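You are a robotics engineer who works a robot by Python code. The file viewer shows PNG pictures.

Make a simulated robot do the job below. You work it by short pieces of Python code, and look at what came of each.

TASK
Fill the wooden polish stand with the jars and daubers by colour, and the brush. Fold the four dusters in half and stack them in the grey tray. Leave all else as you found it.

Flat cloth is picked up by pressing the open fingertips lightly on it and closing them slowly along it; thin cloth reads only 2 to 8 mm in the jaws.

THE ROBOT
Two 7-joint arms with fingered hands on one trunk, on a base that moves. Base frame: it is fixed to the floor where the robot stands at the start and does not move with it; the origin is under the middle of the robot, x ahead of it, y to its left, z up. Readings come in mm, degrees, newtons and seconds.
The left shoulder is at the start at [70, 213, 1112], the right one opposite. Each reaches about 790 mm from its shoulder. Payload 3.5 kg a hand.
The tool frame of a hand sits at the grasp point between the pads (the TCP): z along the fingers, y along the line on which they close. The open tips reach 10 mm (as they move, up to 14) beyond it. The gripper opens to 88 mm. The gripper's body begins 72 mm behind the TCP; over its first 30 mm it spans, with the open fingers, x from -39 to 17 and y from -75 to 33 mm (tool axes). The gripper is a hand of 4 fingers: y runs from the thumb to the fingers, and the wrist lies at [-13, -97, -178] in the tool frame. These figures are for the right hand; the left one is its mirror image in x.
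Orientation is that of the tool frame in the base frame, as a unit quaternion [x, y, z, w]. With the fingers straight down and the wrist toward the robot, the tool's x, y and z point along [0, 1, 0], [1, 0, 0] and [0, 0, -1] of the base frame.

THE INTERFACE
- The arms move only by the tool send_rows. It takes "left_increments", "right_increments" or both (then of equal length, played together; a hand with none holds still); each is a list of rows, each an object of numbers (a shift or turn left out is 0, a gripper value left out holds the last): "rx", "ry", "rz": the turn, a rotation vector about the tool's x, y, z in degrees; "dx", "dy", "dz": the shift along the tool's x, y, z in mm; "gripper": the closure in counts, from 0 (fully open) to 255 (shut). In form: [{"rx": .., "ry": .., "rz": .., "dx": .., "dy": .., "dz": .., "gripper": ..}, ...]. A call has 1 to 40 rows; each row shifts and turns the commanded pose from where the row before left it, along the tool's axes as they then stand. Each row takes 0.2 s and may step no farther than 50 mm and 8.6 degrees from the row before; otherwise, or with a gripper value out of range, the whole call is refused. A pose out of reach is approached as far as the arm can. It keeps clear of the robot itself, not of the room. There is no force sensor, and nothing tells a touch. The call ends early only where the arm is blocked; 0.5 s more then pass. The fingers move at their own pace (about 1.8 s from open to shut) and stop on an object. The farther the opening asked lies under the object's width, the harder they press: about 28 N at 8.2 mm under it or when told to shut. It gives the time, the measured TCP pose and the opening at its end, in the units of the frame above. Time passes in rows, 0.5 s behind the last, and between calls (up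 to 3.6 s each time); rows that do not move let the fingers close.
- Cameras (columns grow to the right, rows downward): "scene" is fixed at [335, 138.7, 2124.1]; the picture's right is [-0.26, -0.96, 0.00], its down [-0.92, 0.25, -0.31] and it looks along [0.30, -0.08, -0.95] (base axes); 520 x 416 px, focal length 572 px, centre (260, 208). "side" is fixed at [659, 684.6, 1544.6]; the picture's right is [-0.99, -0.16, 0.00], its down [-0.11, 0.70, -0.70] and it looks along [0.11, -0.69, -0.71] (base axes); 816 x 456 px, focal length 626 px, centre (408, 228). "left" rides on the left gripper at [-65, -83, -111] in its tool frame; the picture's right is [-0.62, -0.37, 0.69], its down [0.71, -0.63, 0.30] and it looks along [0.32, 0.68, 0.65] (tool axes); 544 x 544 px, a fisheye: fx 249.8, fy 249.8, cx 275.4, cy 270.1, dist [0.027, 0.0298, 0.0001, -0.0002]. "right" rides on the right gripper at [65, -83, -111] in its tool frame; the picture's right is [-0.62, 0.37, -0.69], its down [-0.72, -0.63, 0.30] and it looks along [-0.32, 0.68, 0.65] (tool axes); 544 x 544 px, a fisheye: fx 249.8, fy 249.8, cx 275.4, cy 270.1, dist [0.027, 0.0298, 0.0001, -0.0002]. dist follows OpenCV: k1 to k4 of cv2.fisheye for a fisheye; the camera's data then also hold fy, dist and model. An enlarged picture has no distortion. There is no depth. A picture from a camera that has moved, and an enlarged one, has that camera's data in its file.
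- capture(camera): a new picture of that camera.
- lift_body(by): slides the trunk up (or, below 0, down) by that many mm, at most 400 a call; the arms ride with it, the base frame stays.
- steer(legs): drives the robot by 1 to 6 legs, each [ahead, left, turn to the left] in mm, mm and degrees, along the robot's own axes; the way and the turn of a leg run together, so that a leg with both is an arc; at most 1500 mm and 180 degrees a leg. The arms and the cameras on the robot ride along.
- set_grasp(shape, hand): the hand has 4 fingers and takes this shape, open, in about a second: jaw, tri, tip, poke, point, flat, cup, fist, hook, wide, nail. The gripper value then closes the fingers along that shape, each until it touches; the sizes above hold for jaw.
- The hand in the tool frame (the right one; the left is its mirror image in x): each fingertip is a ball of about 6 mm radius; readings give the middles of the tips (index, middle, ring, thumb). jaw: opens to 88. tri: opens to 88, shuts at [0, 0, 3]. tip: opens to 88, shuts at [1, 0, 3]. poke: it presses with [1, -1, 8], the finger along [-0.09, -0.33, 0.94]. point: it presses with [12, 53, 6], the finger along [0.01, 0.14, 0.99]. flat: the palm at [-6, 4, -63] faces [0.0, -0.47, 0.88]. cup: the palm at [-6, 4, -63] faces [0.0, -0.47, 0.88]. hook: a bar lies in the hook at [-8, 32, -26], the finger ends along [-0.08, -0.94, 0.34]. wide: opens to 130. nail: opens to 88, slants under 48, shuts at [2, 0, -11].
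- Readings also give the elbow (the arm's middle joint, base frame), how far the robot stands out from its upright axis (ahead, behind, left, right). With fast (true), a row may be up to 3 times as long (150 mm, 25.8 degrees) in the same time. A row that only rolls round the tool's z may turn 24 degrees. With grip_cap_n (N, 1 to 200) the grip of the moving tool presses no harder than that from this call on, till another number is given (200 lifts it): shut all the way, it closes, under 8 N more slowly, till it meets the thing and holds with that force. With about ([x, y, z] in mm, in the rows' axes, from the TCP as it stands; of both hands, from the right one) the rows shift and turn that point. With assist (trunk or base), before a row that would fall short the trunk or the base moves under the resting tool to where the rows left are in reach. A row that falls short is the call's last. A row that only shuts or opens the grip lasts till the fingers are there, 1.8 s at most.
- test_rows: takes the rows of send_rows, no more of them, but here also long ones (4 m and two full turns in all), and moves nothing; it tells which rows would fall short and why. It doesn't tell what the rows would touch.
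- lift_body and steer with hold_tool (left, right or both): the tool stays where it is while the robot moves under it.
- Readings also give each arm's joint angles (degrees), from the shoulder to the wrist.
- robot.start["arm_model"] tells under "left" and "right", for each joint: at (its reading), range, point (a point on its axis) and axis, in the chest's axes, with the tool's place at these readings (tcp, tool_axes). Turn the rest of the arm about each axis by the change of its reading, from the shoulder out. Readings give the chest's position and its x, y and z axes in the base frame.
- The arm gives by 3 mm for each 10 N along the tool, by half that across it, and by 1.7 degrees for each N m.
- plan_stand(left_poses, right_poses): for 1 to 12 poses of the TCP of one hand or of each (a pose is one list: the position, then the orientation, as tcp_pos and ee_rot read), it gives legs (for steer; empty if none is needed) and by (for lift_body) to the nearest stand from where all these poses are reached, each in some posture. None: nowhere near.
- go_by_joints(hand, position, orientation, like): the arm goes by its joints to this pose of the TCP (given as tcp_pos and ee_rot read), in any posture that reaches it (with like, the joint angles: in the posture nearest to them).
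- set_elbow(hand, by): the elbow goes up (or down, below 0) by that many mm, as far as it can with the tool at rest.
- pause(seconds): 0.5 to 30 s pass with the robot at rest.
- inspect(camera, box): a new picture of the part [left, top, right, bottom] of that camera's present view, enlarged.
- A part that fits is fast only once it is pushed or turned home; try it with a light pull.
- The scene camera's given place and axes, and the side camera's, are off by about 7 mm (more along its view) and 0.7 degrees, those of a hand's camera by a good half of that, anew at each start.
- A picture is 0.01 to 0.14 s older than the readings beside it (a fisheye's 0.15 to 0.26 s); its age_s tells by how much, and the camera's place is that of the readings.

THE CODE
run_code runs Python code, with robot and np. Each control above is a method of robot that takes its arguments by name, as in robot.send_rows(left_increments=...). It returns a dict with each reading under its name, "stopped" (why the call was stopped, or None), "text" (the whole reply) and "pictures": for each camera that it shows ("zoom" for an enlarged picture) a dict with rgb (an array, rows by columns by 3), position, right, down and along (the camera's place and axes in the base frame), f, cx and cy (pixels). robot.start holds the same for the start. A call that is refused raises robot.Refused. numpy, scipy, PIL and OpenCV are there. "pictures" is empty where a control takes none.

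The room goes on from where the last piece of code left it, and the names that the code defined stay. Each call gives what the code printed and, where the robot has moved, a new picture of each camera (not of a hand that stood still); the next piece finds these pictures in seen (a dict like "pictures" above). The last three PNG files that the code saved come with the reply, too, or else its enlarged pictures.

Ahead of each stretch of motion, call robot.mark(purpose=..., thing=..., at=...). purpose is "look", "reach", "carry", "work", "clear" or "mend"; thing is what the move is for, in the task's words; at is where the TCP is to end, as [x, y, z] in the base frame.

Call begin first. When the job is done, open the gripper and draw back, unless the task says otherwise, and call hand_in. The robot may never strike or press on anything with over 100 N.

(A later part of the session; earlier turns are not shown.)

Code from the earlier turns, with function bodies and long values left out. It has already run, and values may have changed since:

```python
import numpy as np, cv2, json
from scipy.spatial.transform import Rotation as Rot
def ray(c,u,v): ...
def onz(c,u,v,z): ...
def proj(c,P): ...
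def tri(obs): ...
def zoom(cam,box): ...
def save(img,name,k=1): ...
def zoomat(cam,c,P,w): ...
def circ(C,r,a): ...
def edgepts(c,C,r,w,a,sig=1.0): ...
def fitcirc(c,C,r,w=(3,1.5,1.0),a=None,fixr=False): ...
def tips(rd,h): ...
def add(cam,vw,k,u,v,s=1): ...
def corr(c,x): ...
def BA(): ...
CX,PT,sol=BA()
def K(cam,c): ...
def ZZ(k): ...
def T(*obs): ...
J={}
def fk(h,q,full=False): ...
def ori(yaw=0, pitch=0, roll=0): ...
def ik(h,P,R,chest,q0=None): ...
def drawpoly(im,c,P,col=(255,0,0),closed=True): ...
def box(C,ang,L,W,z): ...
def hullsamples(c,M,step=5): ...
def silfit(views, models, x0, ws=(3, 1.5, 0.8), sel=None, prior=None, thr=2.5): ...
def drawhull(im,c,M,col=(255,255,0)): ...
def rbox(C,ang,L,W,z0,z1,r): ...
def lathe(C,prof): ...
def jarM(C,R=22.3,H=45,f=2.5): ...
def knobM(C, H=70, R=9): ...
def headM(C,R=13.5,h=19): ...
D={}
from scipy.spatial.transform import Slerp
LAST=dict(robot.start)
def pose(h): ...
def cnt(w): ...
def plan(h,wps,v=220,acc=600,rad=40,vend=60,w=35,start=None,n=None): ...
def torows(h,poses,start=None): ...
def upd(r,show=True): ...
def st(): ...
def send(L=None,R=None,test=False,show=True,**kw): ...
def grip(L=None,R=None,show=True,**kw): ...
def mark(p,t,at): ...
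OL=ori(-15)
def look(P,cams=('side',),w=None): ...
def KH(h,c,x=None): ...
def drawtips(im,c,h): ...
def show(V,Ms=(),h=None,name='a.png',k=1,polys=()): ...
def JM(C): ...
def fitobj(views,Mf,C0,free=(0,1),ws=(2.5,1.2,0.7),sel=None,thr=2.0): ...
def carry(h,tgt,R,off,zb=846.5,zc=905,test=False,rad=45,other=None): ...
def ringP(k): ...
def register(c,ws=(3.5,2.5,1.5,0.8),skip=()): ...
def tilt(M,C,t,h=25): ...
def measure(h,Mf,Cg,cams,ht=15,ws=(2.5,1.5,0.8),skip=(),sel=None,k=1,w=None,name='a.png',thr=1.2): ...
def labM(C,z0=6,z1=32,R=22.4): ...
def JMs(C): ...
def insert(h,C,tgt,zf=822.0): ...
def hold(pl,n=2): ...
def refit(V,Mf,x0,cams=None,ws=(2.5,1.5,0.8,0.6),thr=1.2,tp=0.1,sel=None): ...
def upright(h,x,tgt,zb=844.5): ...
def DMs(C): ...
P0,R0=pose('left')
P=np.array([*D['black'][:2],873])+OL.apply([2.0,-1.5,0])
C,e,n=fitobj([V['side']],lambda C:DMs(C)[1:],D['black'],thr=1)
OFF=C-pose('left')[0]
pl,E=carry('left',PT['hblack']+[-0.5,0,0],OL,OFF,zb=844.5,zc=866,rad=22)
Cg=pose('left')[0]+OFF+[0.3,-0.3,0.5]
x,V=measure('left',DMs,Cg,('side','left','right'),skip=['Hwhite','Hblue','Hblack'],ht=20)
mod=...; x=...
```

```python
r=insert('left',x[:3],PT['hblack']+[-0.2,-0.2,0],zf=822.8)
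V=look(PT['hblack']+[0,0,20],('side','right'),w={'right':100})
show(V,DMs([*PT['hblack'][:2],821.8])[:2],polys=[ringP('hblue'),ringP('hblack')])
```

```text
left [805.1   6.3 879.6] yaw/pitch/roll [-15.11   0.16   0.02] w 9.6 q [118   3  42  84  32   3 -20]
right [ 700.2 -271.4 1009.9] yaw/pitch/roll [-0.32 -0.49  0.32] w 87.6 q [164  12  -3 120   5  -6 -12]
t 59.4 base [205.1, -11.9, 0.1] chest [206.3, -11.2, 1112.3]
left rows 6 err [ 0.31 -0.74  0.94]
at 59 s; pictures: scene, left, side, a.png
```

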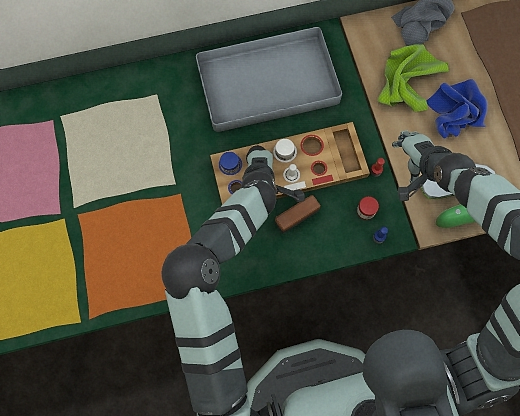

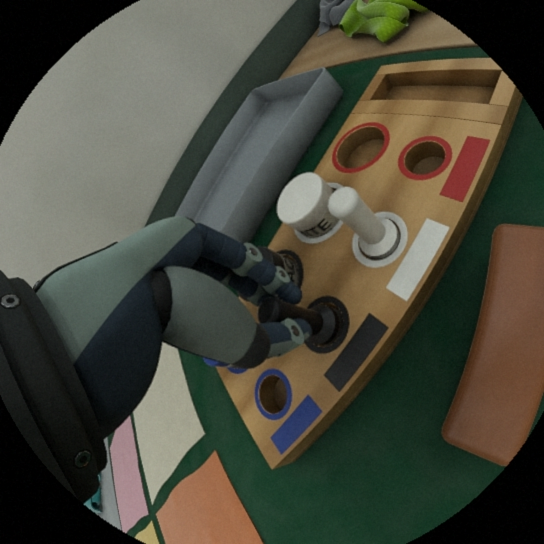

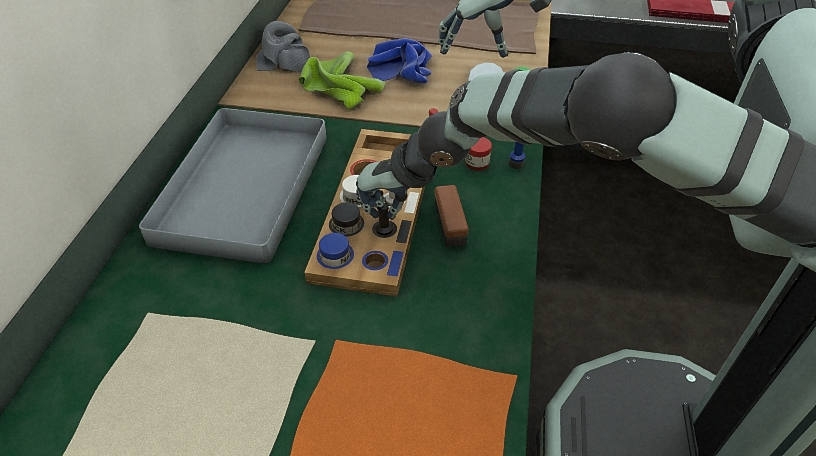

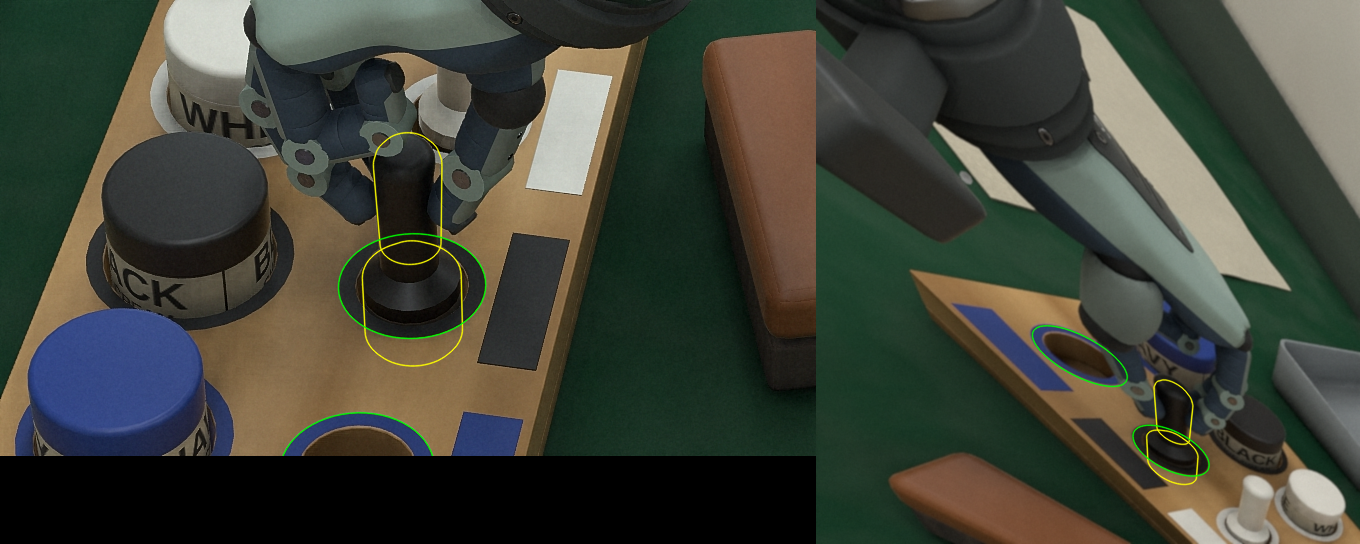

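```python
P0,R0=pose('left');OR=ori(22)
mark('clear','black dauber',P0+[0,0,45])
r=grip(L=36,show=False)
P=np.array([*J['red'][:2],853])
mark('reach','red jar',P)
r=upd(robot.set_grasp(shape='tri',hand='right'),False)
P0,R0=pose('left')
pl=plan('left',[(P0+[0,0,60],OL,36),([715,420,960],ori(-5),44)],rad=35)
pr=plan('right',[(P+[0,0,70],OR,64),(P,OR,64)],rad=30,v=160)
send(L=pl,R=pr,test=True)
r=send(L=pl,R=hold(pr))
V=look(P,('side','right'));show(V,[JM(J['red'])],'right');print(LAST['right_fingertips'])
```

```text
every row is in reach
left fingertips at the last pose, as now bent (base frame): [[738.0, 412.0, 956.0], [740.0, 426.0, 956.0], [711.0, 443.0, 1006.0], [690.0, 423.0, 957.0]]
right fingertips at the last pose, as now bent (base frame): [[716.0, -186.0, 852.0], [723.0, -199.0, 851.0], [676.0, -233.0, 895.0], [627.0, -230.0, 853.0]]
left [715.4 420.7 959. ] yaw/pitch/roll [-5.27  0.25 -0.07] w 43.2 q [160  62  11  99  38 -10 -64]
right [ 673.6 -210.9  853.7] yaw/pitch/roll [21.92 -0.25 -0.03] w 63.2 q [139  18   0 124  -9  17 -38]
t 66.0 base [205.1, -11.9, 0.1] chest [206.2, -8.9, 1110.9]
left rows 14 err [ 0.4  0.7 -1. ]
right rows 10 err [-0.81  0.66  0.7 ]
[[6.9, 38.0, 2.8], [-8.1, 38.5, 2.9], [-21.4, -6.3, -45.8], [0.1, -39.0, 2.0]]
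at 66 s; pictures: scene, right, left, side, a.png
```

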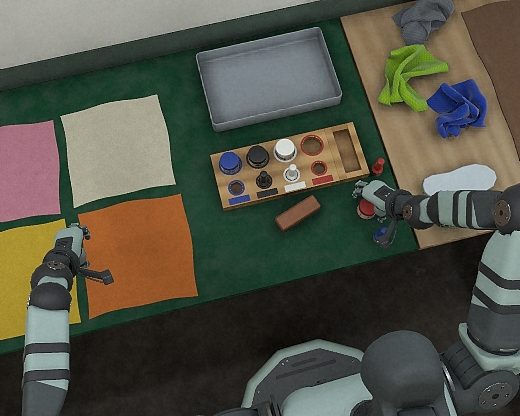

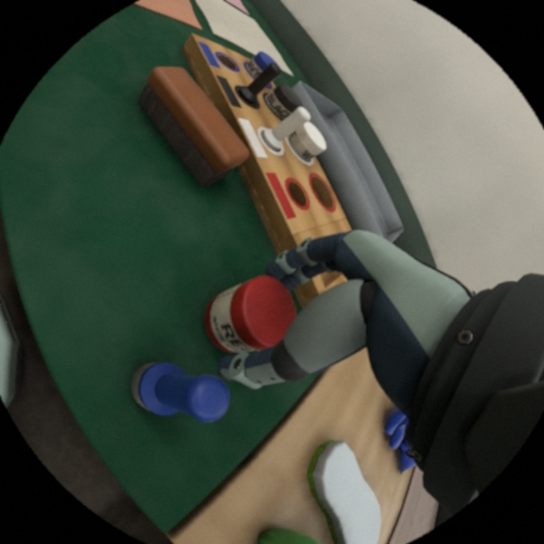

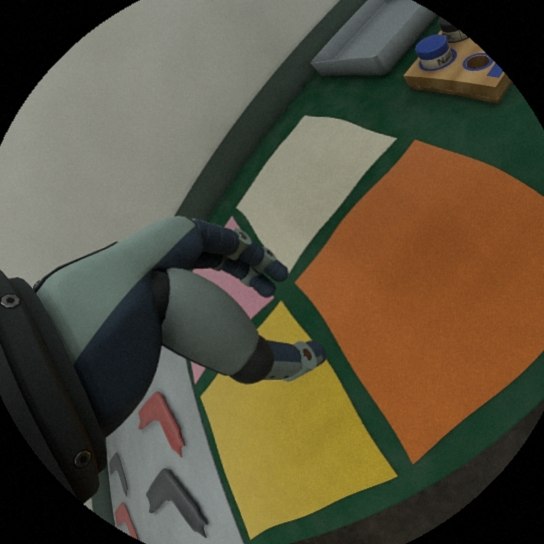

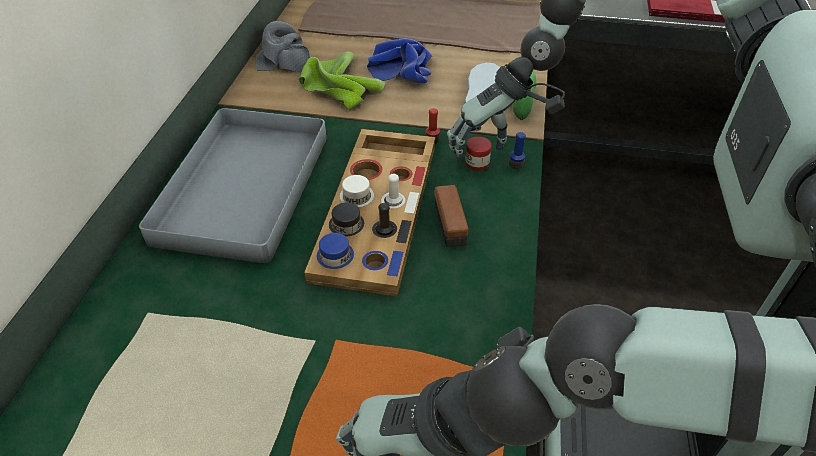

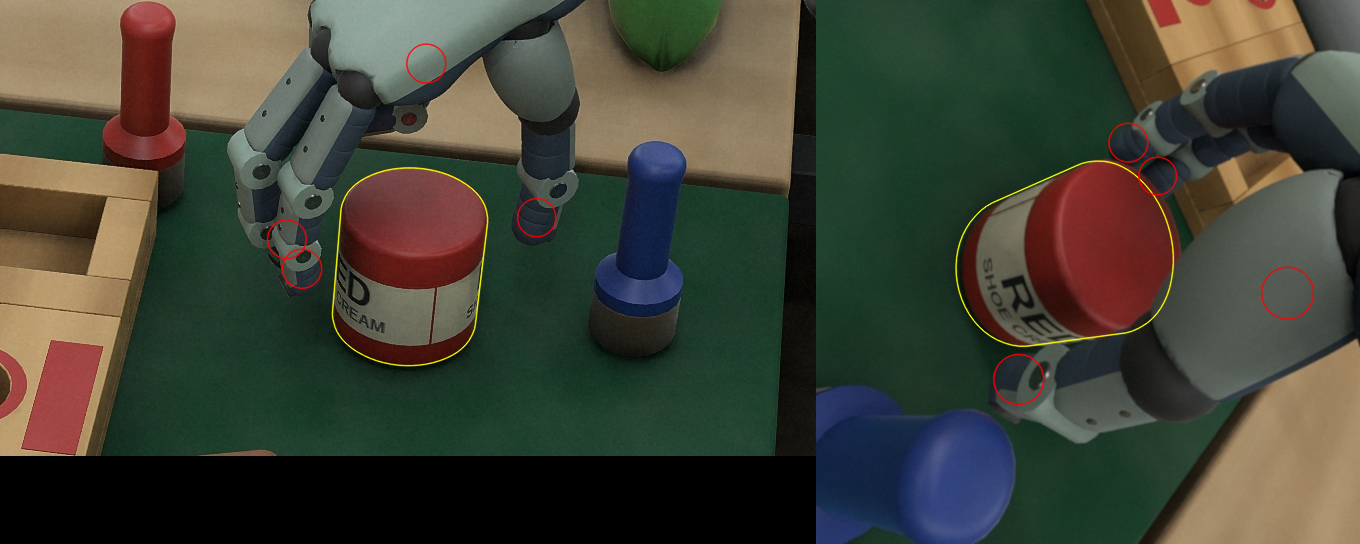

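```python
P0,R0=pose('right')
r=send(R=[(P0+R0.apply([-1.1,0,0]),R0,cnt(55))],grip_cap_n=12,show=False)
r=grip(R=0,grip_cap_n=12,show=False);print(LAST['right_grip_width'],LAST['right_fingertips'])
V=look(P,('side',))
C,e,n=fitobj([V['side']],JMs,J['red']);OFF=C-pose('right')[0];print(C,e,n,C-J['red'],'offset',OFF)
assert 33<LAST['right_grip_width']<46 and np.linalg.norm(OFF[:2])<5
OR2=ori(12);OFF=(OR2*pose('right')[1].inv()).apply(OFF)
pl,E=carry('right',PT['Hred'],OR2,OFF,zb=845.5,zc=880,rad=30)
mark('carry','red jar',E-[0,0,23])
r=send(R=hold(pl))
Cg=pose('right')[0]+OFF
x,V=measure('right',JMs,Cg,('side','right'),skip=['Hwhite','Hblue','Hblack'])
x,mod=refit(V,JMs,x)
print('to hole',PT['Hred']-x[:3]);print(LAST['right_fingertips'])
```

```text
38.2 [[6.8, 26.5, 2.1], [-6.8, 25.5, 3.0], [-21.1, -6.2, -50.5], [0.1, -24.6, 2.1]]
[ 674.4  -211.94  815.3 ] 0.12 287 [-0.01 -0.38  0.  ] offset [  0.5   -0.24 -38.1 ]
left [715.5 421.  958.9] yaw/pitch/roll [-5.27  0.08 -0.08] w 43.2 q [160  62  11  99  38 -10 -64]
right [ 863.1 -132.9  884.8] yaw/pitch/roll [12.18  0.29 -0.36] w 37.4 q [122   0  11  76   4  -9 -11]
t 70.6 base [205.1, -11.9, 0.1] chest [207.1, -8.1, 1110.9]
right rows 12 err [-0.23  0.43  1.2 ]
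 reg right [-0.83  3.07 -2.   -0.05 -0.01  0.15] 0.06 131
fit [ 863.32 -130.4   847.27   -1.94   -0.25] 0.12 574
fit None [ 863.32 -130.4   847.28   -1.96   -0.26] 0.12 575
to hole [ 0.61 -3.2  -6.71]
[[6.8, 26.5, 2.1], [-7.0, 23.7, 2.3], [-21.4, -4.9, -54.8], [0.1, -24.6, 2.1]]
at 71 s; pictures: scene, right, side, a.png
```

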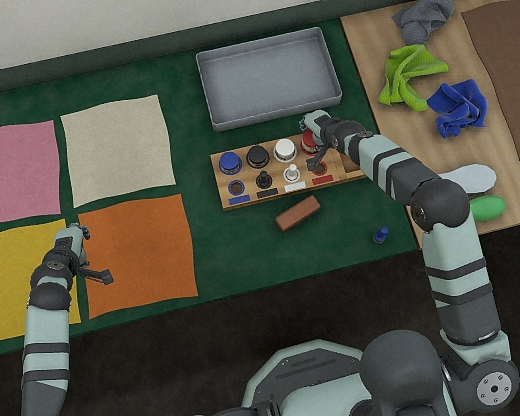

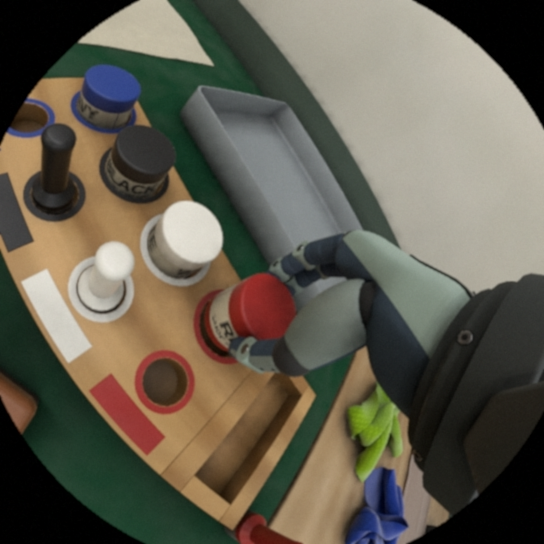

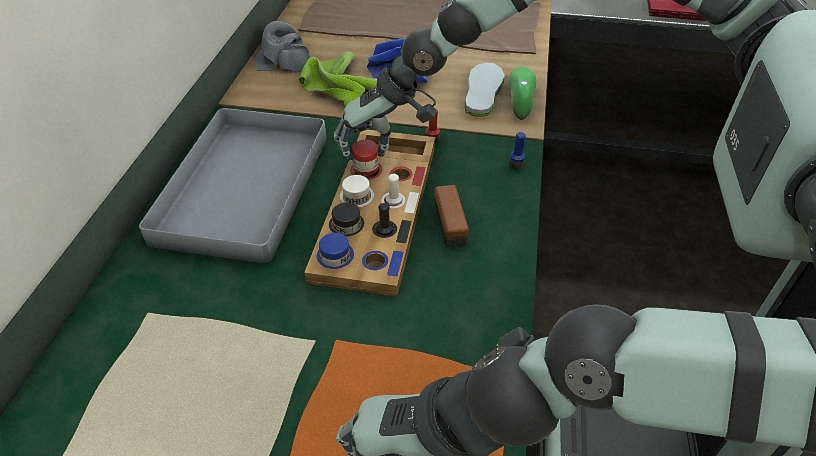

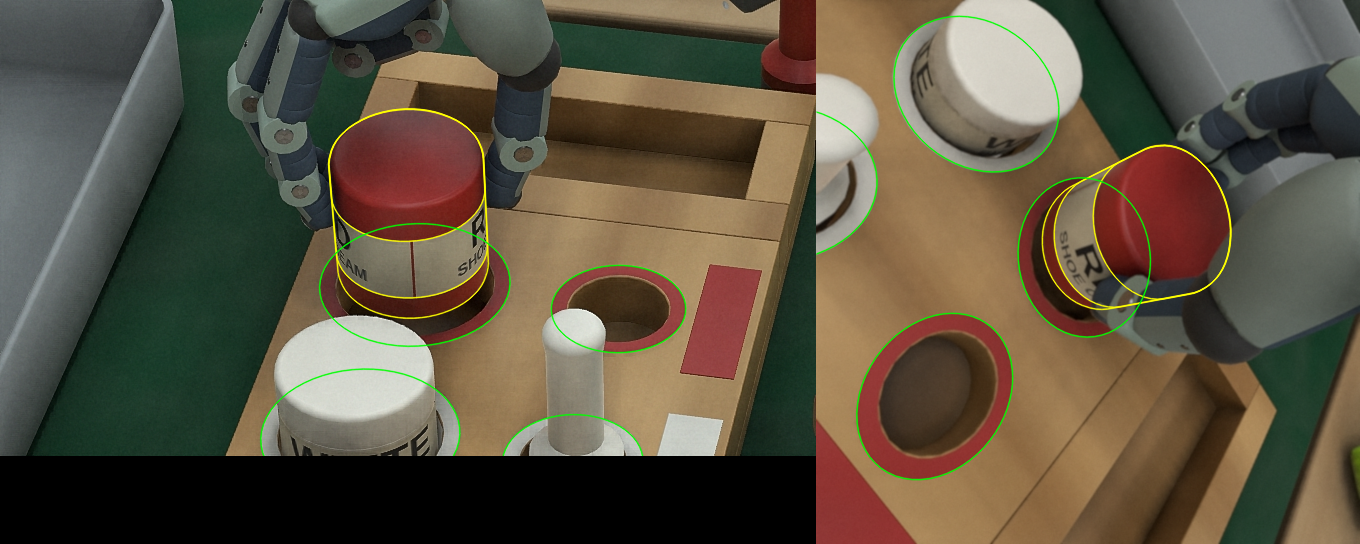

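```python
E,RE,Cn=upright('right',x,PT['Hred'],843.2)
P0,R0=pose('right')
r=send(R=hold(plan('right',[(E,RE,None)],n=2)))
x,V=measure('right',JMs,Cn,('side','right','scene'),skip=['Hwhite','Hblue','Hblack'])
x2,mod=refit(V,JMs,x,('side','right'))
print('to hole',PT['Hred']-x[:3],PT['Hred']-x2[:3]);print(LAST['right_fingertips'])
```

```text
left [715.5 420.9 958.9] yaw/pitch/roll [-5.27  0.08 -0.08] w 43.2 q [160  62  11  99  38 -10 -64]
right [ 864.1 -137.7  880.6] yaw/pitch/roll [12.18  0.22  2.09] w 37.4 q [121   2  11  76   2  -9 -12]
t 71.5 base [205.2, -11.9, 0.1] chest [207.1, -8.3, 1110.9]
right rows 4 err [ 0.22 -0.32 -0.01]
 reg right [-0.53  3.07 -1.73 -0.07  0.07  0.15] 0.06 132
fit [ 863.77 -134.32  843.14    0.43    0.2 ] 0.13 761
fit ('side', 'right') [ 863.72 -134.22  843.21    0.38    0.23] 0.12 554
to hole [ 0.17  0.72 -2.57] [ 0.21  0.63 -2.64]
[[6.8, 26.5, 2.1], [-7.0, 23.7, 2.3], [-21.4, -4.9, -54.8], [0.1, -24.6, 2.1]]
at 72 s; pictures: scene, right, side, a.png
```

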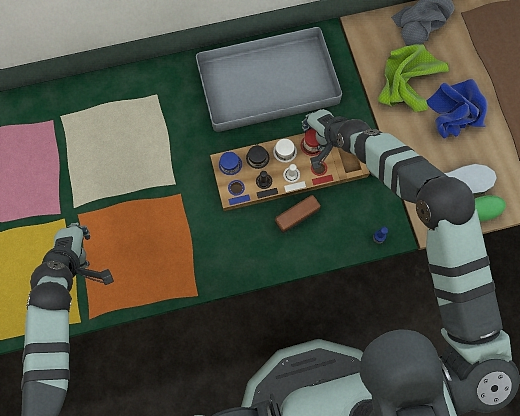

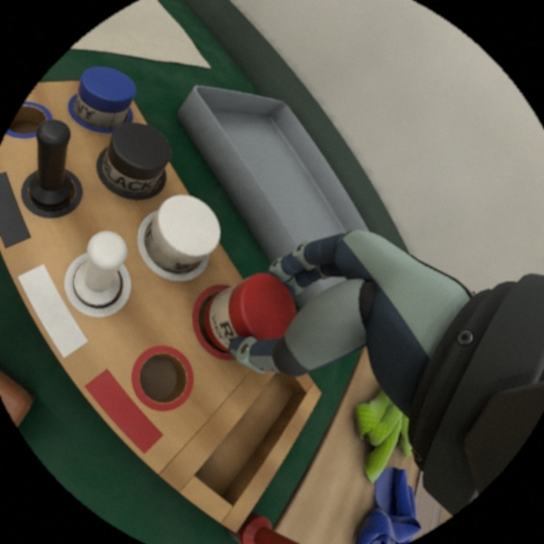

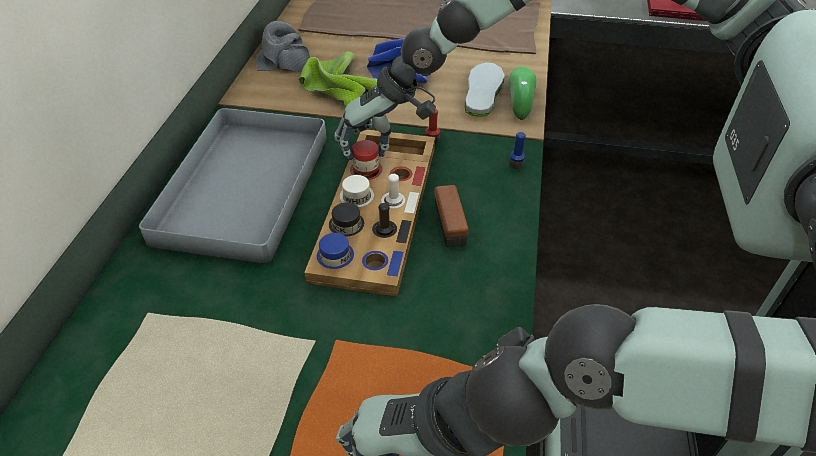

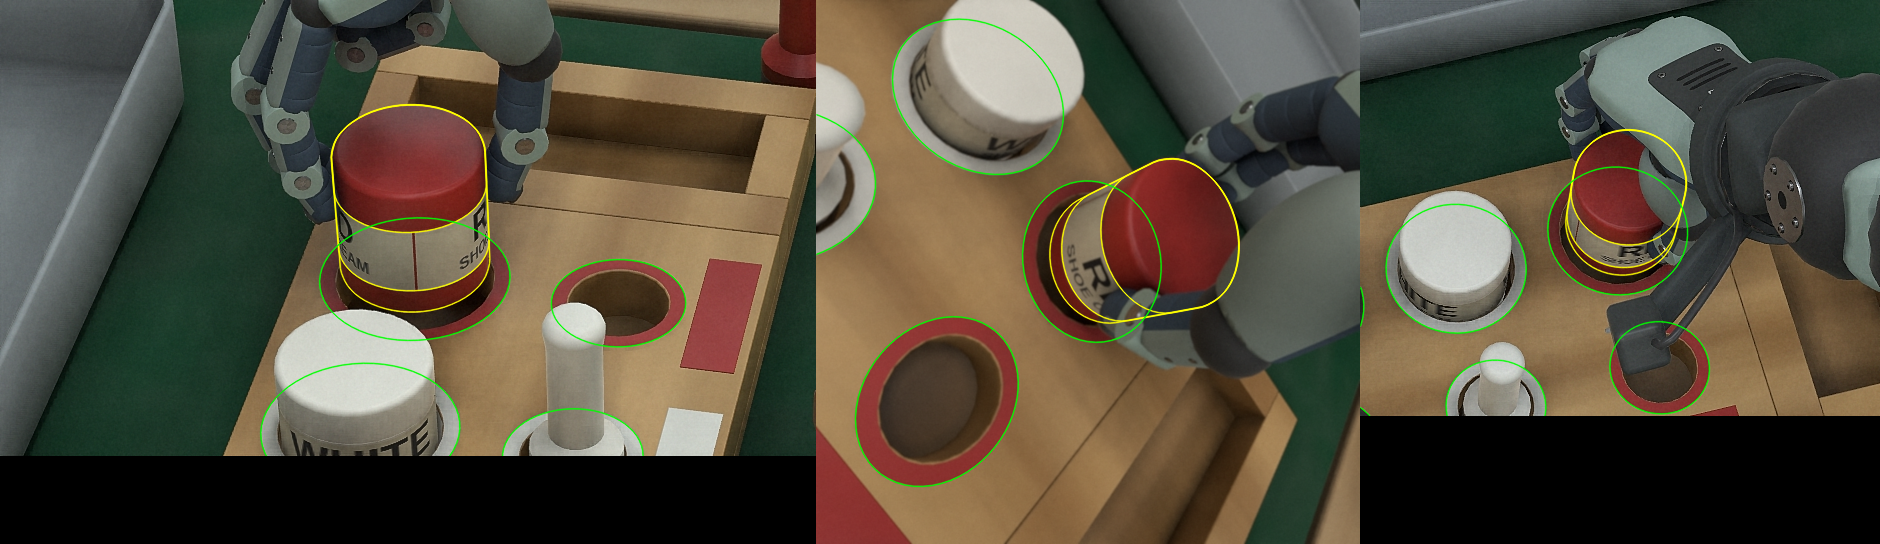

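```python
r=insert('right',x[:3],PT['Hred']+[-0.1,0,0],zf=822.5)
V=look(PT['Hred']+[0,0,15],('side','scene'))
show(V,[JM([*PT['Hred'][:2],821.8])],polys=[ringP('Hred'),ringP('hred')])
```

```text
left [715.5 420.8 959. ] yaw/pitch/roll [-5.27  0.08 -0.08] w 43.2 q [160  62  11  99  38 -10 -64]
right [ 864.2 -137.   860.6] yaw/pitch/roll [12.17  0.31  2.17] w 37.4 q [118   2  11  75   2  -8 -12]
t 73.1 base [205.2, -11.9, 0.1] chest [207.0, -8.3, 1111.0]
right rows 6 err [ 0.03 -0.02  0.64]
at 73 s; pictures: scene, right, side, a.png
```

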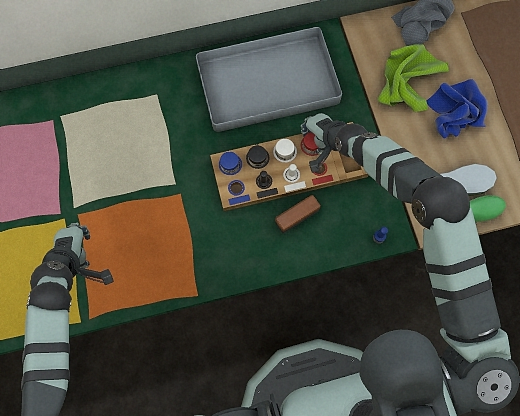

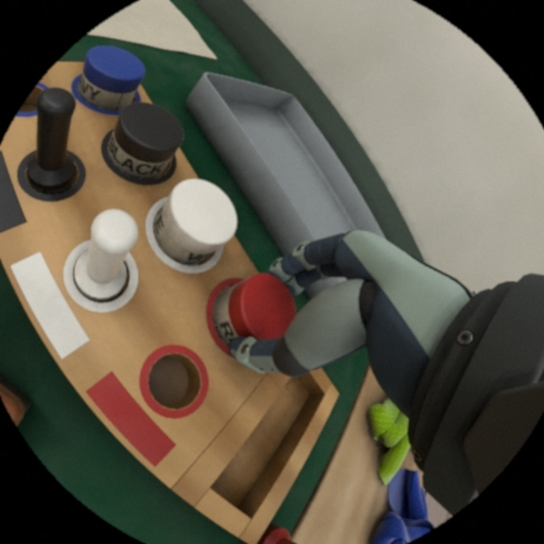

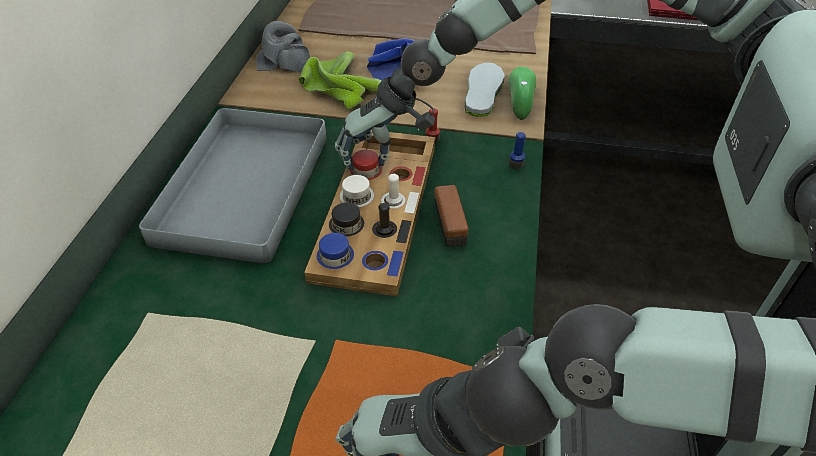

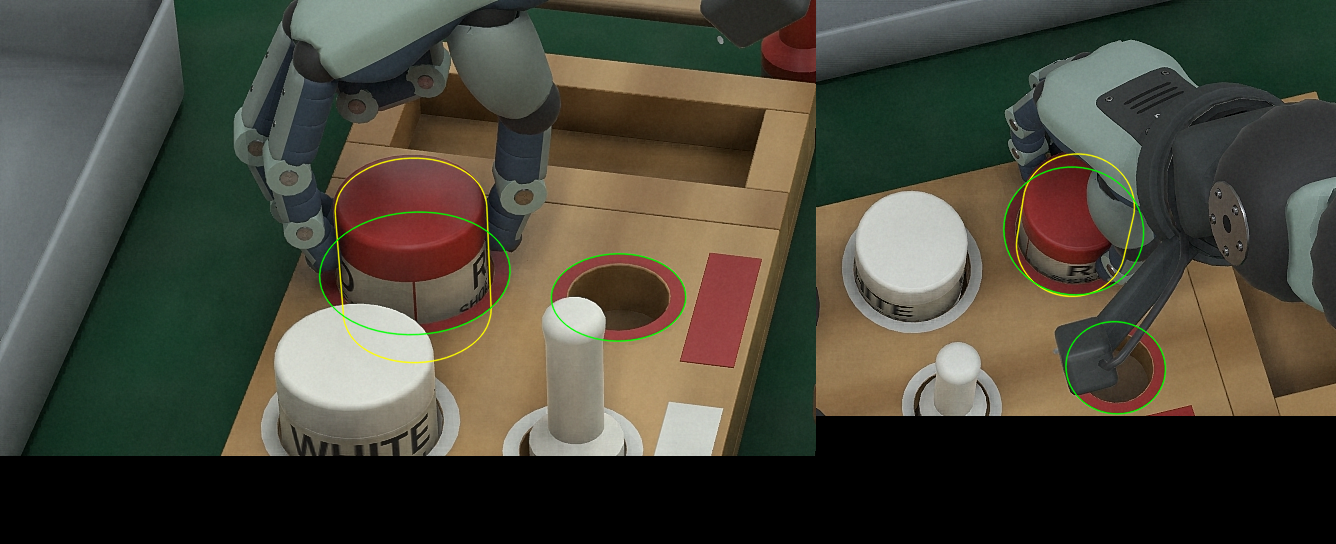

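```python
P0,R0=pose('right');P=np.array([*D['red'][:2],873])
mark('clear','red jar',P0+[0,0,60])
r=grip(R=60,show=False)
pr=plan('right',[(P0+[0,0,62],OR2,60),(P+[0,0,52],OR2,36),(P,OR2,36)],rad=25)
mark('reach','red dauber',P)
r=send(R=hold(pr))
V=look(P-[0,0,15],('side','right'));show(V,DMs(D['red'])[:2],'right');print(LAST['right_fingertips'])
```

```text
left [715.4 420.6 959. ] yaw/pitch/roll [-5.27  0.08 -0.08] w 43.2 q [160  62  11  99  38 -10 -64]
right [ 764.1 -267.3  872.6] yaw/pitch/roll [11.77  0.09  0.07] w 35.9 q [135  18  -2 104  -6   4 -28]
t 76.8 base [205.1, -11.9, 0.1] chest [206.4, -9.0, 1110.7]
right rows 11 err [-0.39  0.39 -0.4 ]
[[6.1, 24.8, 3.6], [-6.7, 23.8, 3.3], [-20.7, -6.3, -46.8], [-1.3, -24.4, 3.5]]
at 77 s; pictures: scene, right, side, a.png
```

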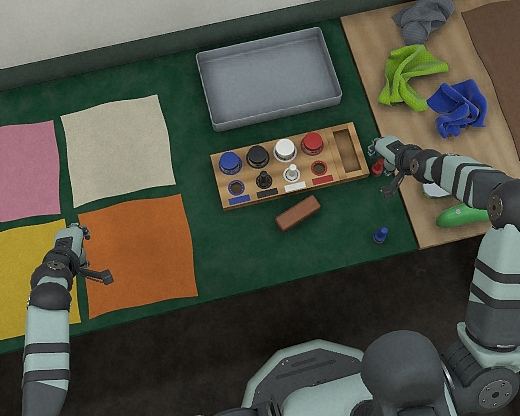

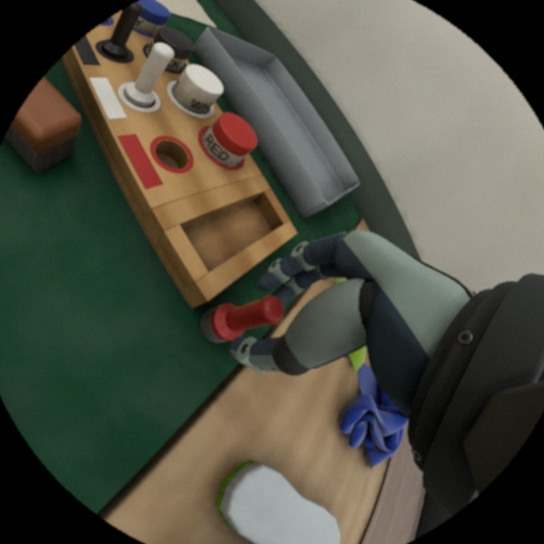

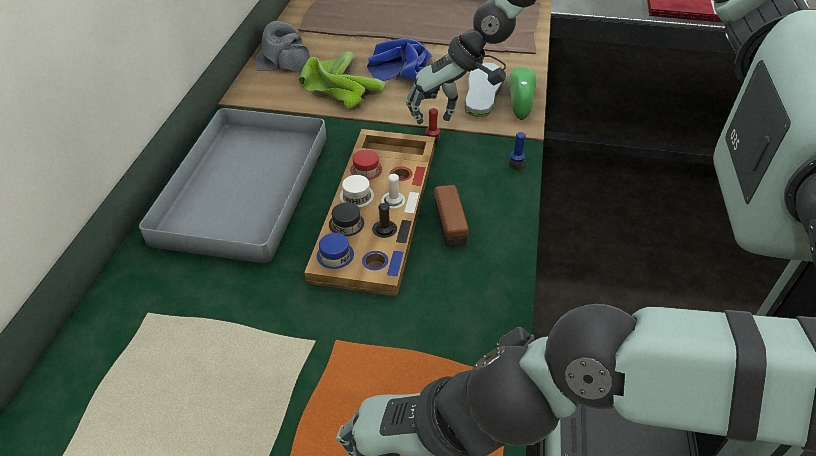

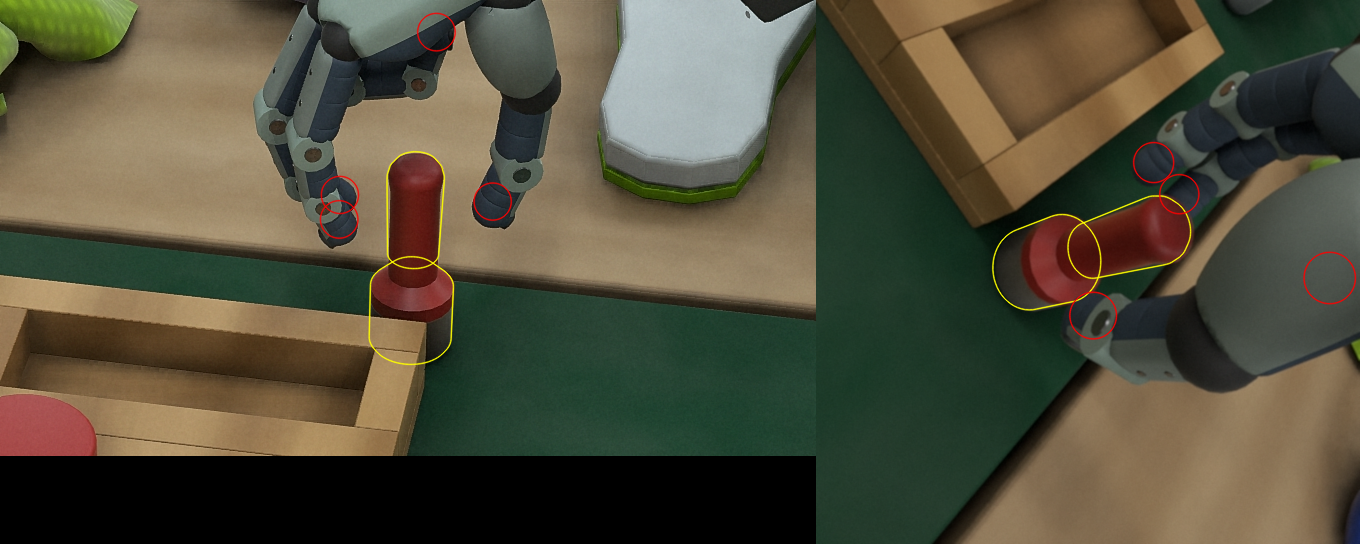

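```python
r=grip(R=0,grip_cap_n=8,show=False);print(LAST['right_grip_width'],LAST['right_fingertips'])
V=look(P-[0,0,15],('side','right'))
x,mod=refit(V,DMs,D['red'],('side',),tp=0.5)
C,e,n=fitobj([V['side']],lambda C:DMs(C),D['red'],thr=1);OFF=C-pose('right')[0];print(C,e,n,C-D['red'],OFF)
show(V,DMs(C)[:2],'right',name='b.png')
assert 5<LAST['right_grip_width']<18
pl,E=carry('right',PT['hred']+[0,-1.5,0],OR2,OFF,zb=845,zc=868,rad=22)
mark('carry','red dauber',E-[0,0,22])
r=send(R=hold(pl))
Cg=pose('right')[0]+OFF+[0,1.5,0]
x,V=measure('right',DMs,Cg,('side','right','scene'),skip=['Hblue','Hblack'],ht=20)
for cams in [('side','right'),None]:
    x,mod=refit(V,DMs,x,cams)
print('to hole',PT['hred']-x[:3]);print(LAST['right_fingertips']);show(V,mod(x),polys=[ringP('hred'),ringP('hwhite')])
```

```text
7.0 [[7.8, 8.9, 3.9], [-6.7, 9.6, 3.7], [-20.7, -6.3, -46.8], [0.3, -13.7, 2.7]]
fit ('side',) [ 766.55 -299.1   793.13    1.04    0.59] 0.2 122
[ 763.64 -268.3   815.3 ] 0.24 133 [-0.85 -0.61  0.  ] [ -0.86  -1.2  -57.7 ]
left [715.4 420.9 959. ] yaw/pitch/roll [-5.27  0.25 -0.07] w 43.2 q [160  62  11  99  38 -10 -64]
right [ 802.1 -132.4  901.9] yaw/pitch/roll [12.18  0.04 -0.41] w 6.8 q [133   1  13  96   6  -1 -10]
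t 80.5 base [205.1, -11.9, 0.1] chest [206.9, -8.2, 1110.9]
right rows 10 err [-0.54 -0.02 -0.8 ]
 reg right [-0.32 -0.54 -0.32  1.07  0.3   0.08] 0.08 147
fit [ 801.53 -134.8   843.93   -2.6    -0.14] 0.25 369
fit ('side', 'right') [ 801.44 -134.84  843.8    -2.47   -0.07] 0.17 233
fit None [ 801.51 -134.84  843.84   -2.6    -0.14] 0.21 350
to hole [ 0.27  2.76 -3.25]
[[7.8, 8.9, 3.9], [-6.7, 9.1, 2.6], [-20.7, -3.9, -53.7], [0.3, -12.5, 2.8]]
at 81 s; pictures: scene, right, side, b.png, a.png
```

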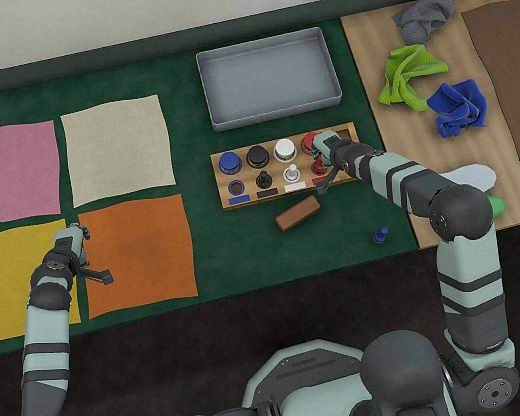

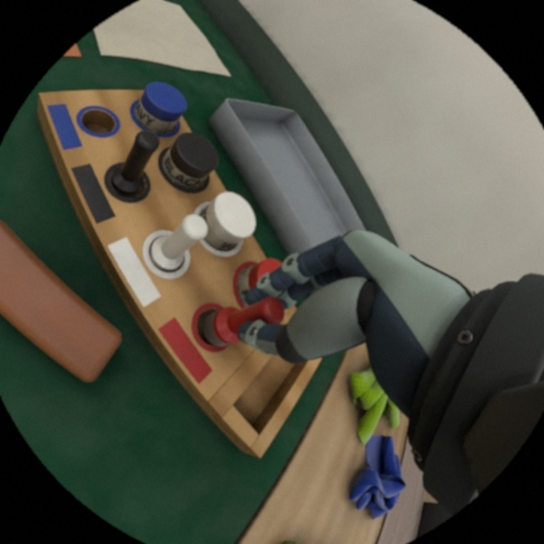

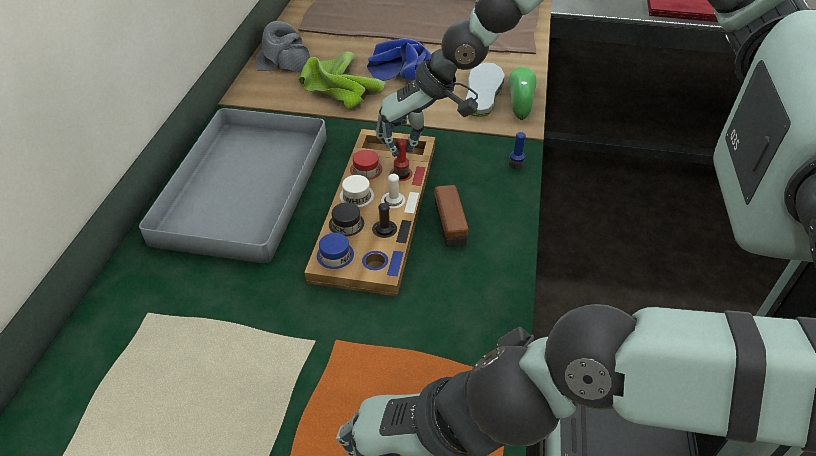

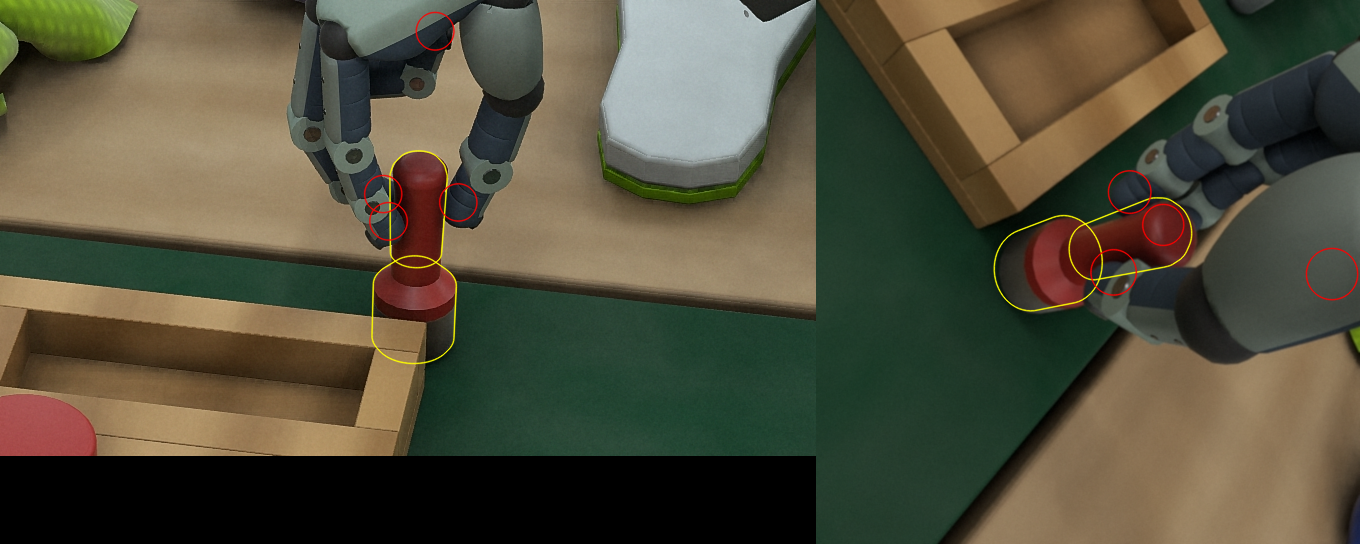

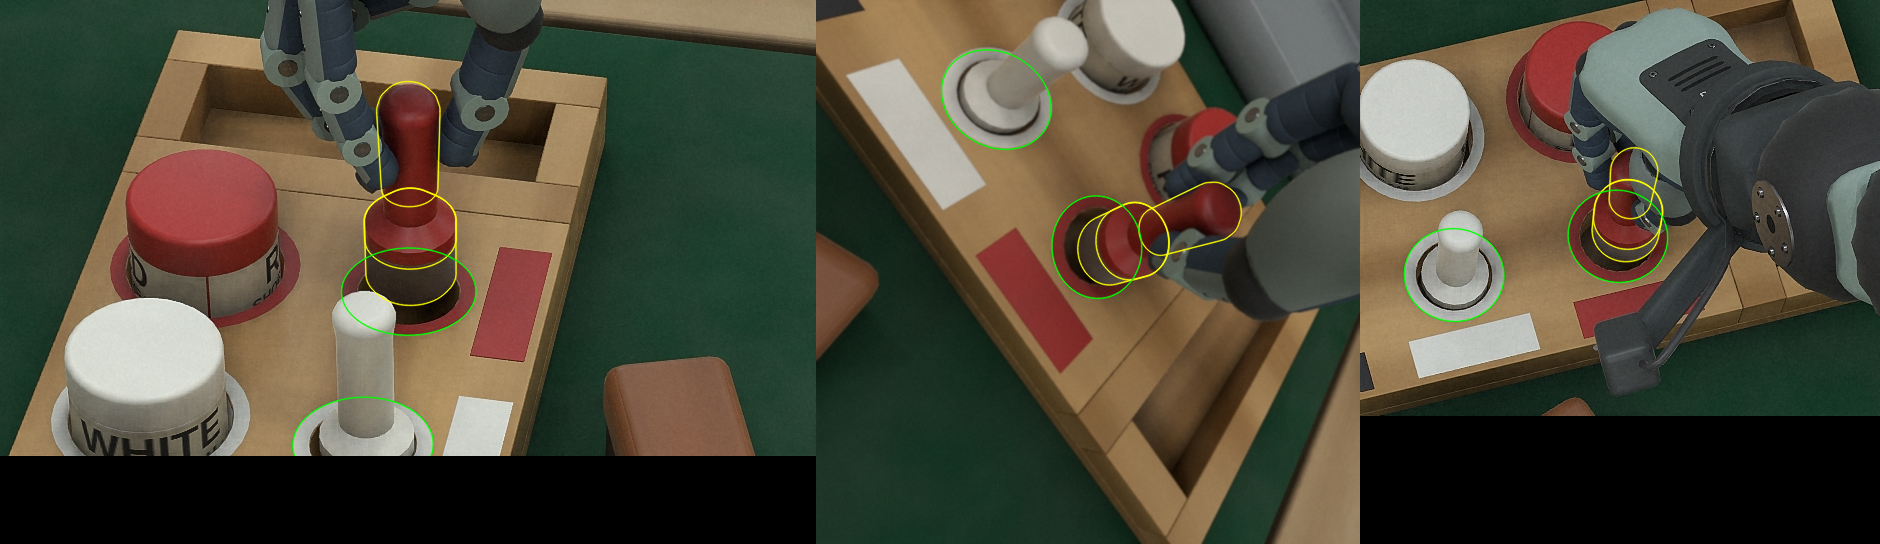

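```python
def insert2(h,x,tgt,zf=822.6,zb=843):
    E,RE,Cn=upright(h,x,tgt,zb);P0,R0=pose(h)
    Rm=Slerp([0,1],Rot.concatenate([R0,RE]))(0.6)
    pl=[(P0+(E-P0)*0.6,Rm,None),(E,RE,None)]+[(E-[0,0,z],RE,None) for z in [1,4]+list(np.linspace(4,zb-zf,4)[1:])]
    return send(**{h[0].upper():pl})
r=insert2('right',x,PT['hred']+[0,-0.3,0])
V=look(PT['hred']+[0,0,20],('side','scene'))
show(V,DMs([*PT['hred'][:2],821.8])[:2],polys=[ringP('hred'),ringP('hwhite')])
```

```text
left [715.5 420.9 958.9] yaw/pitch/roll [-5.27  0.08 -0.08] w 43.2 q [160  62  11  99  38 -10 -64]
right [ 802.9 -132.8  881. ] yaw/pitch/roll [12.17  0.4   2.24] w 7.8 q [130   3  12  95   3   2 -10]
t 82.4 base [205.2, -11.9, 0.1] chest [206.9, -8.2, 1111.0]
right rows 7 err [ 0.39 -0.22  0.3 ]
at 82 s; pictures: scene, right, side, a.png
```

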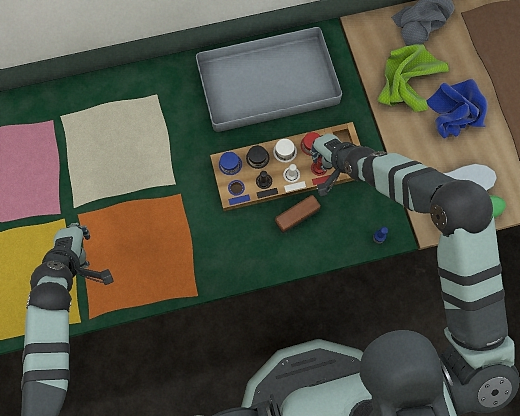

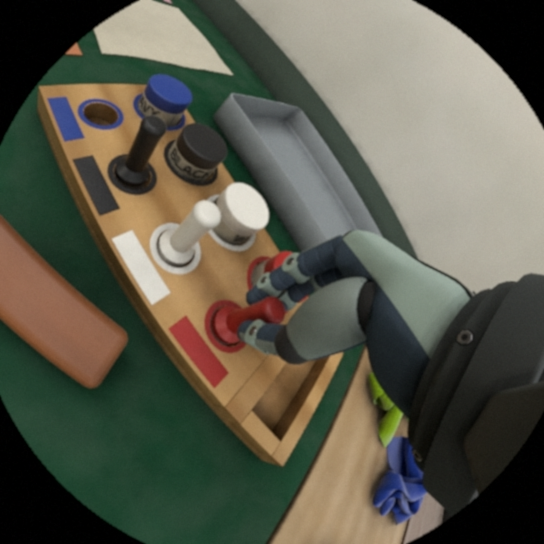

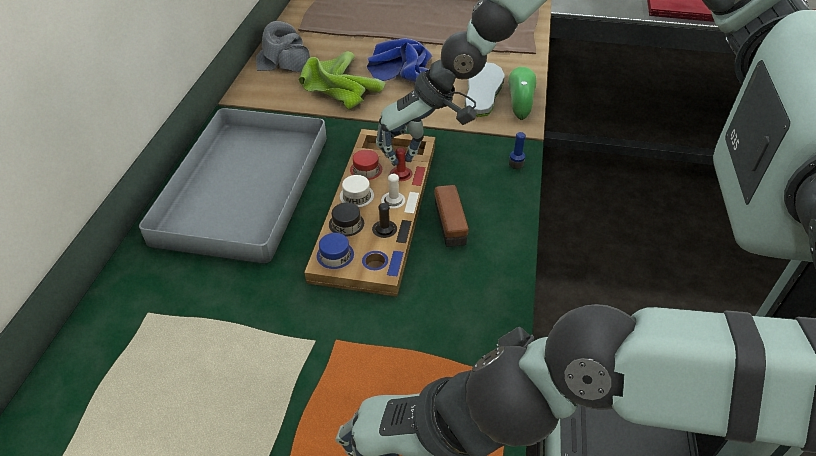

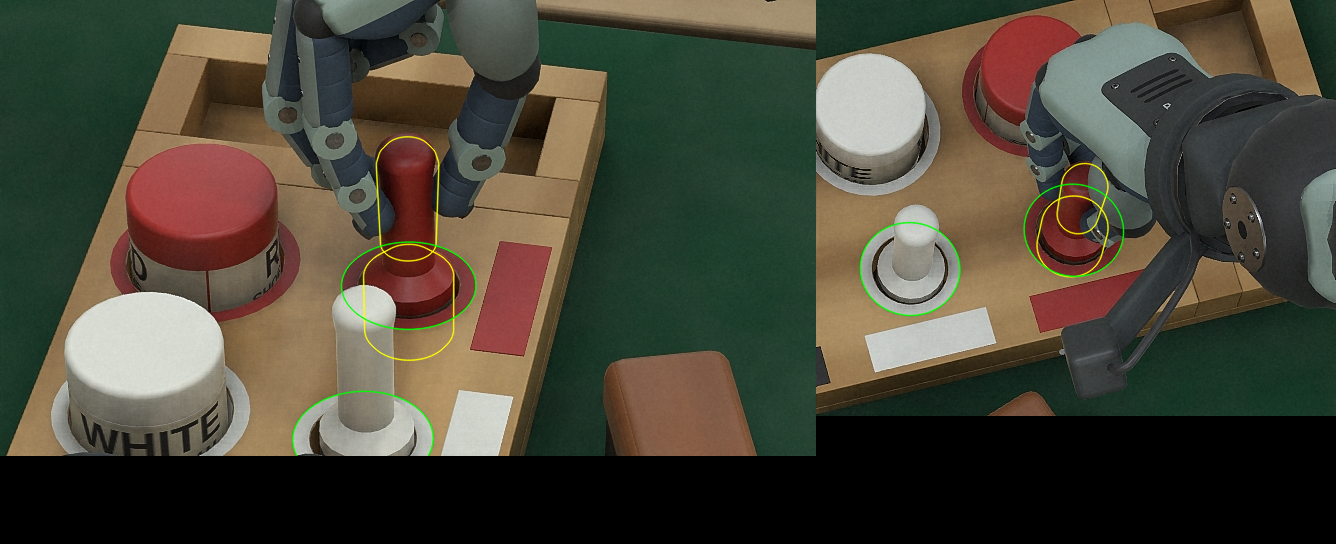

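```python
P0,R0=pose('right');OR=ori(20);P=np.array([*D['blue'][:2],873])+OR.apply([-0.5,0,0])
pr=plan('right',[(P0+[0,0,45],OR2,36),(P+[0,0,50],OR,36),(P,OR,36)],rad=22)
send(R=pr,test=True)
mark('clear','red dauber',P0+[0,0,45])
r=grip(R=36,show=False)
pr=plan('right',[(P0+[0,0,45],OR2,36),(P+[0,0,50],OR,36),(P,OR,36)],rad=22)
mark('reach','blue dauber',P)
r=send(R=hold(pr))
V=look(P-[0,0,15],('side','right'));show(V,DMs(D['blue'])[:2],'right');print(LAST['right_fingertips'])
```

```text
every row is in reach
right fingertips at the last pose, as now bent (base frame): [[609.0, -209.0, 868.0], [615.0, -224.0, 869.0], [608.0, -240.0, 927.0], [591.0, -223.0, 869.0]]
left [715.4 420.7 958.9] yaw/pitch/roll [-5.27  0.08 -0.08] w 43.2 q [159  62  11  99  38 -10 -64]
right [ 603.2 -219.4  872.7] yaw/pitch/roll [19.7   0.06  0.32] w 35.6 q [148  24  -4 141  -6  25 -42]
t 86.7 base [205.1, -11.9, 0.1] chest [206.1, -9.0, 1111.0]
right rows 12 err [-0.83  0.27 -0.3 ]
[[6.6, 23.9, 2.9], [-8.3, 23.0, 3.0], [-20.6, -6.2, -46.3], [0.9, -25.2, 3.4]]
at 87 s; pictures: scene, right, side, a.png
```

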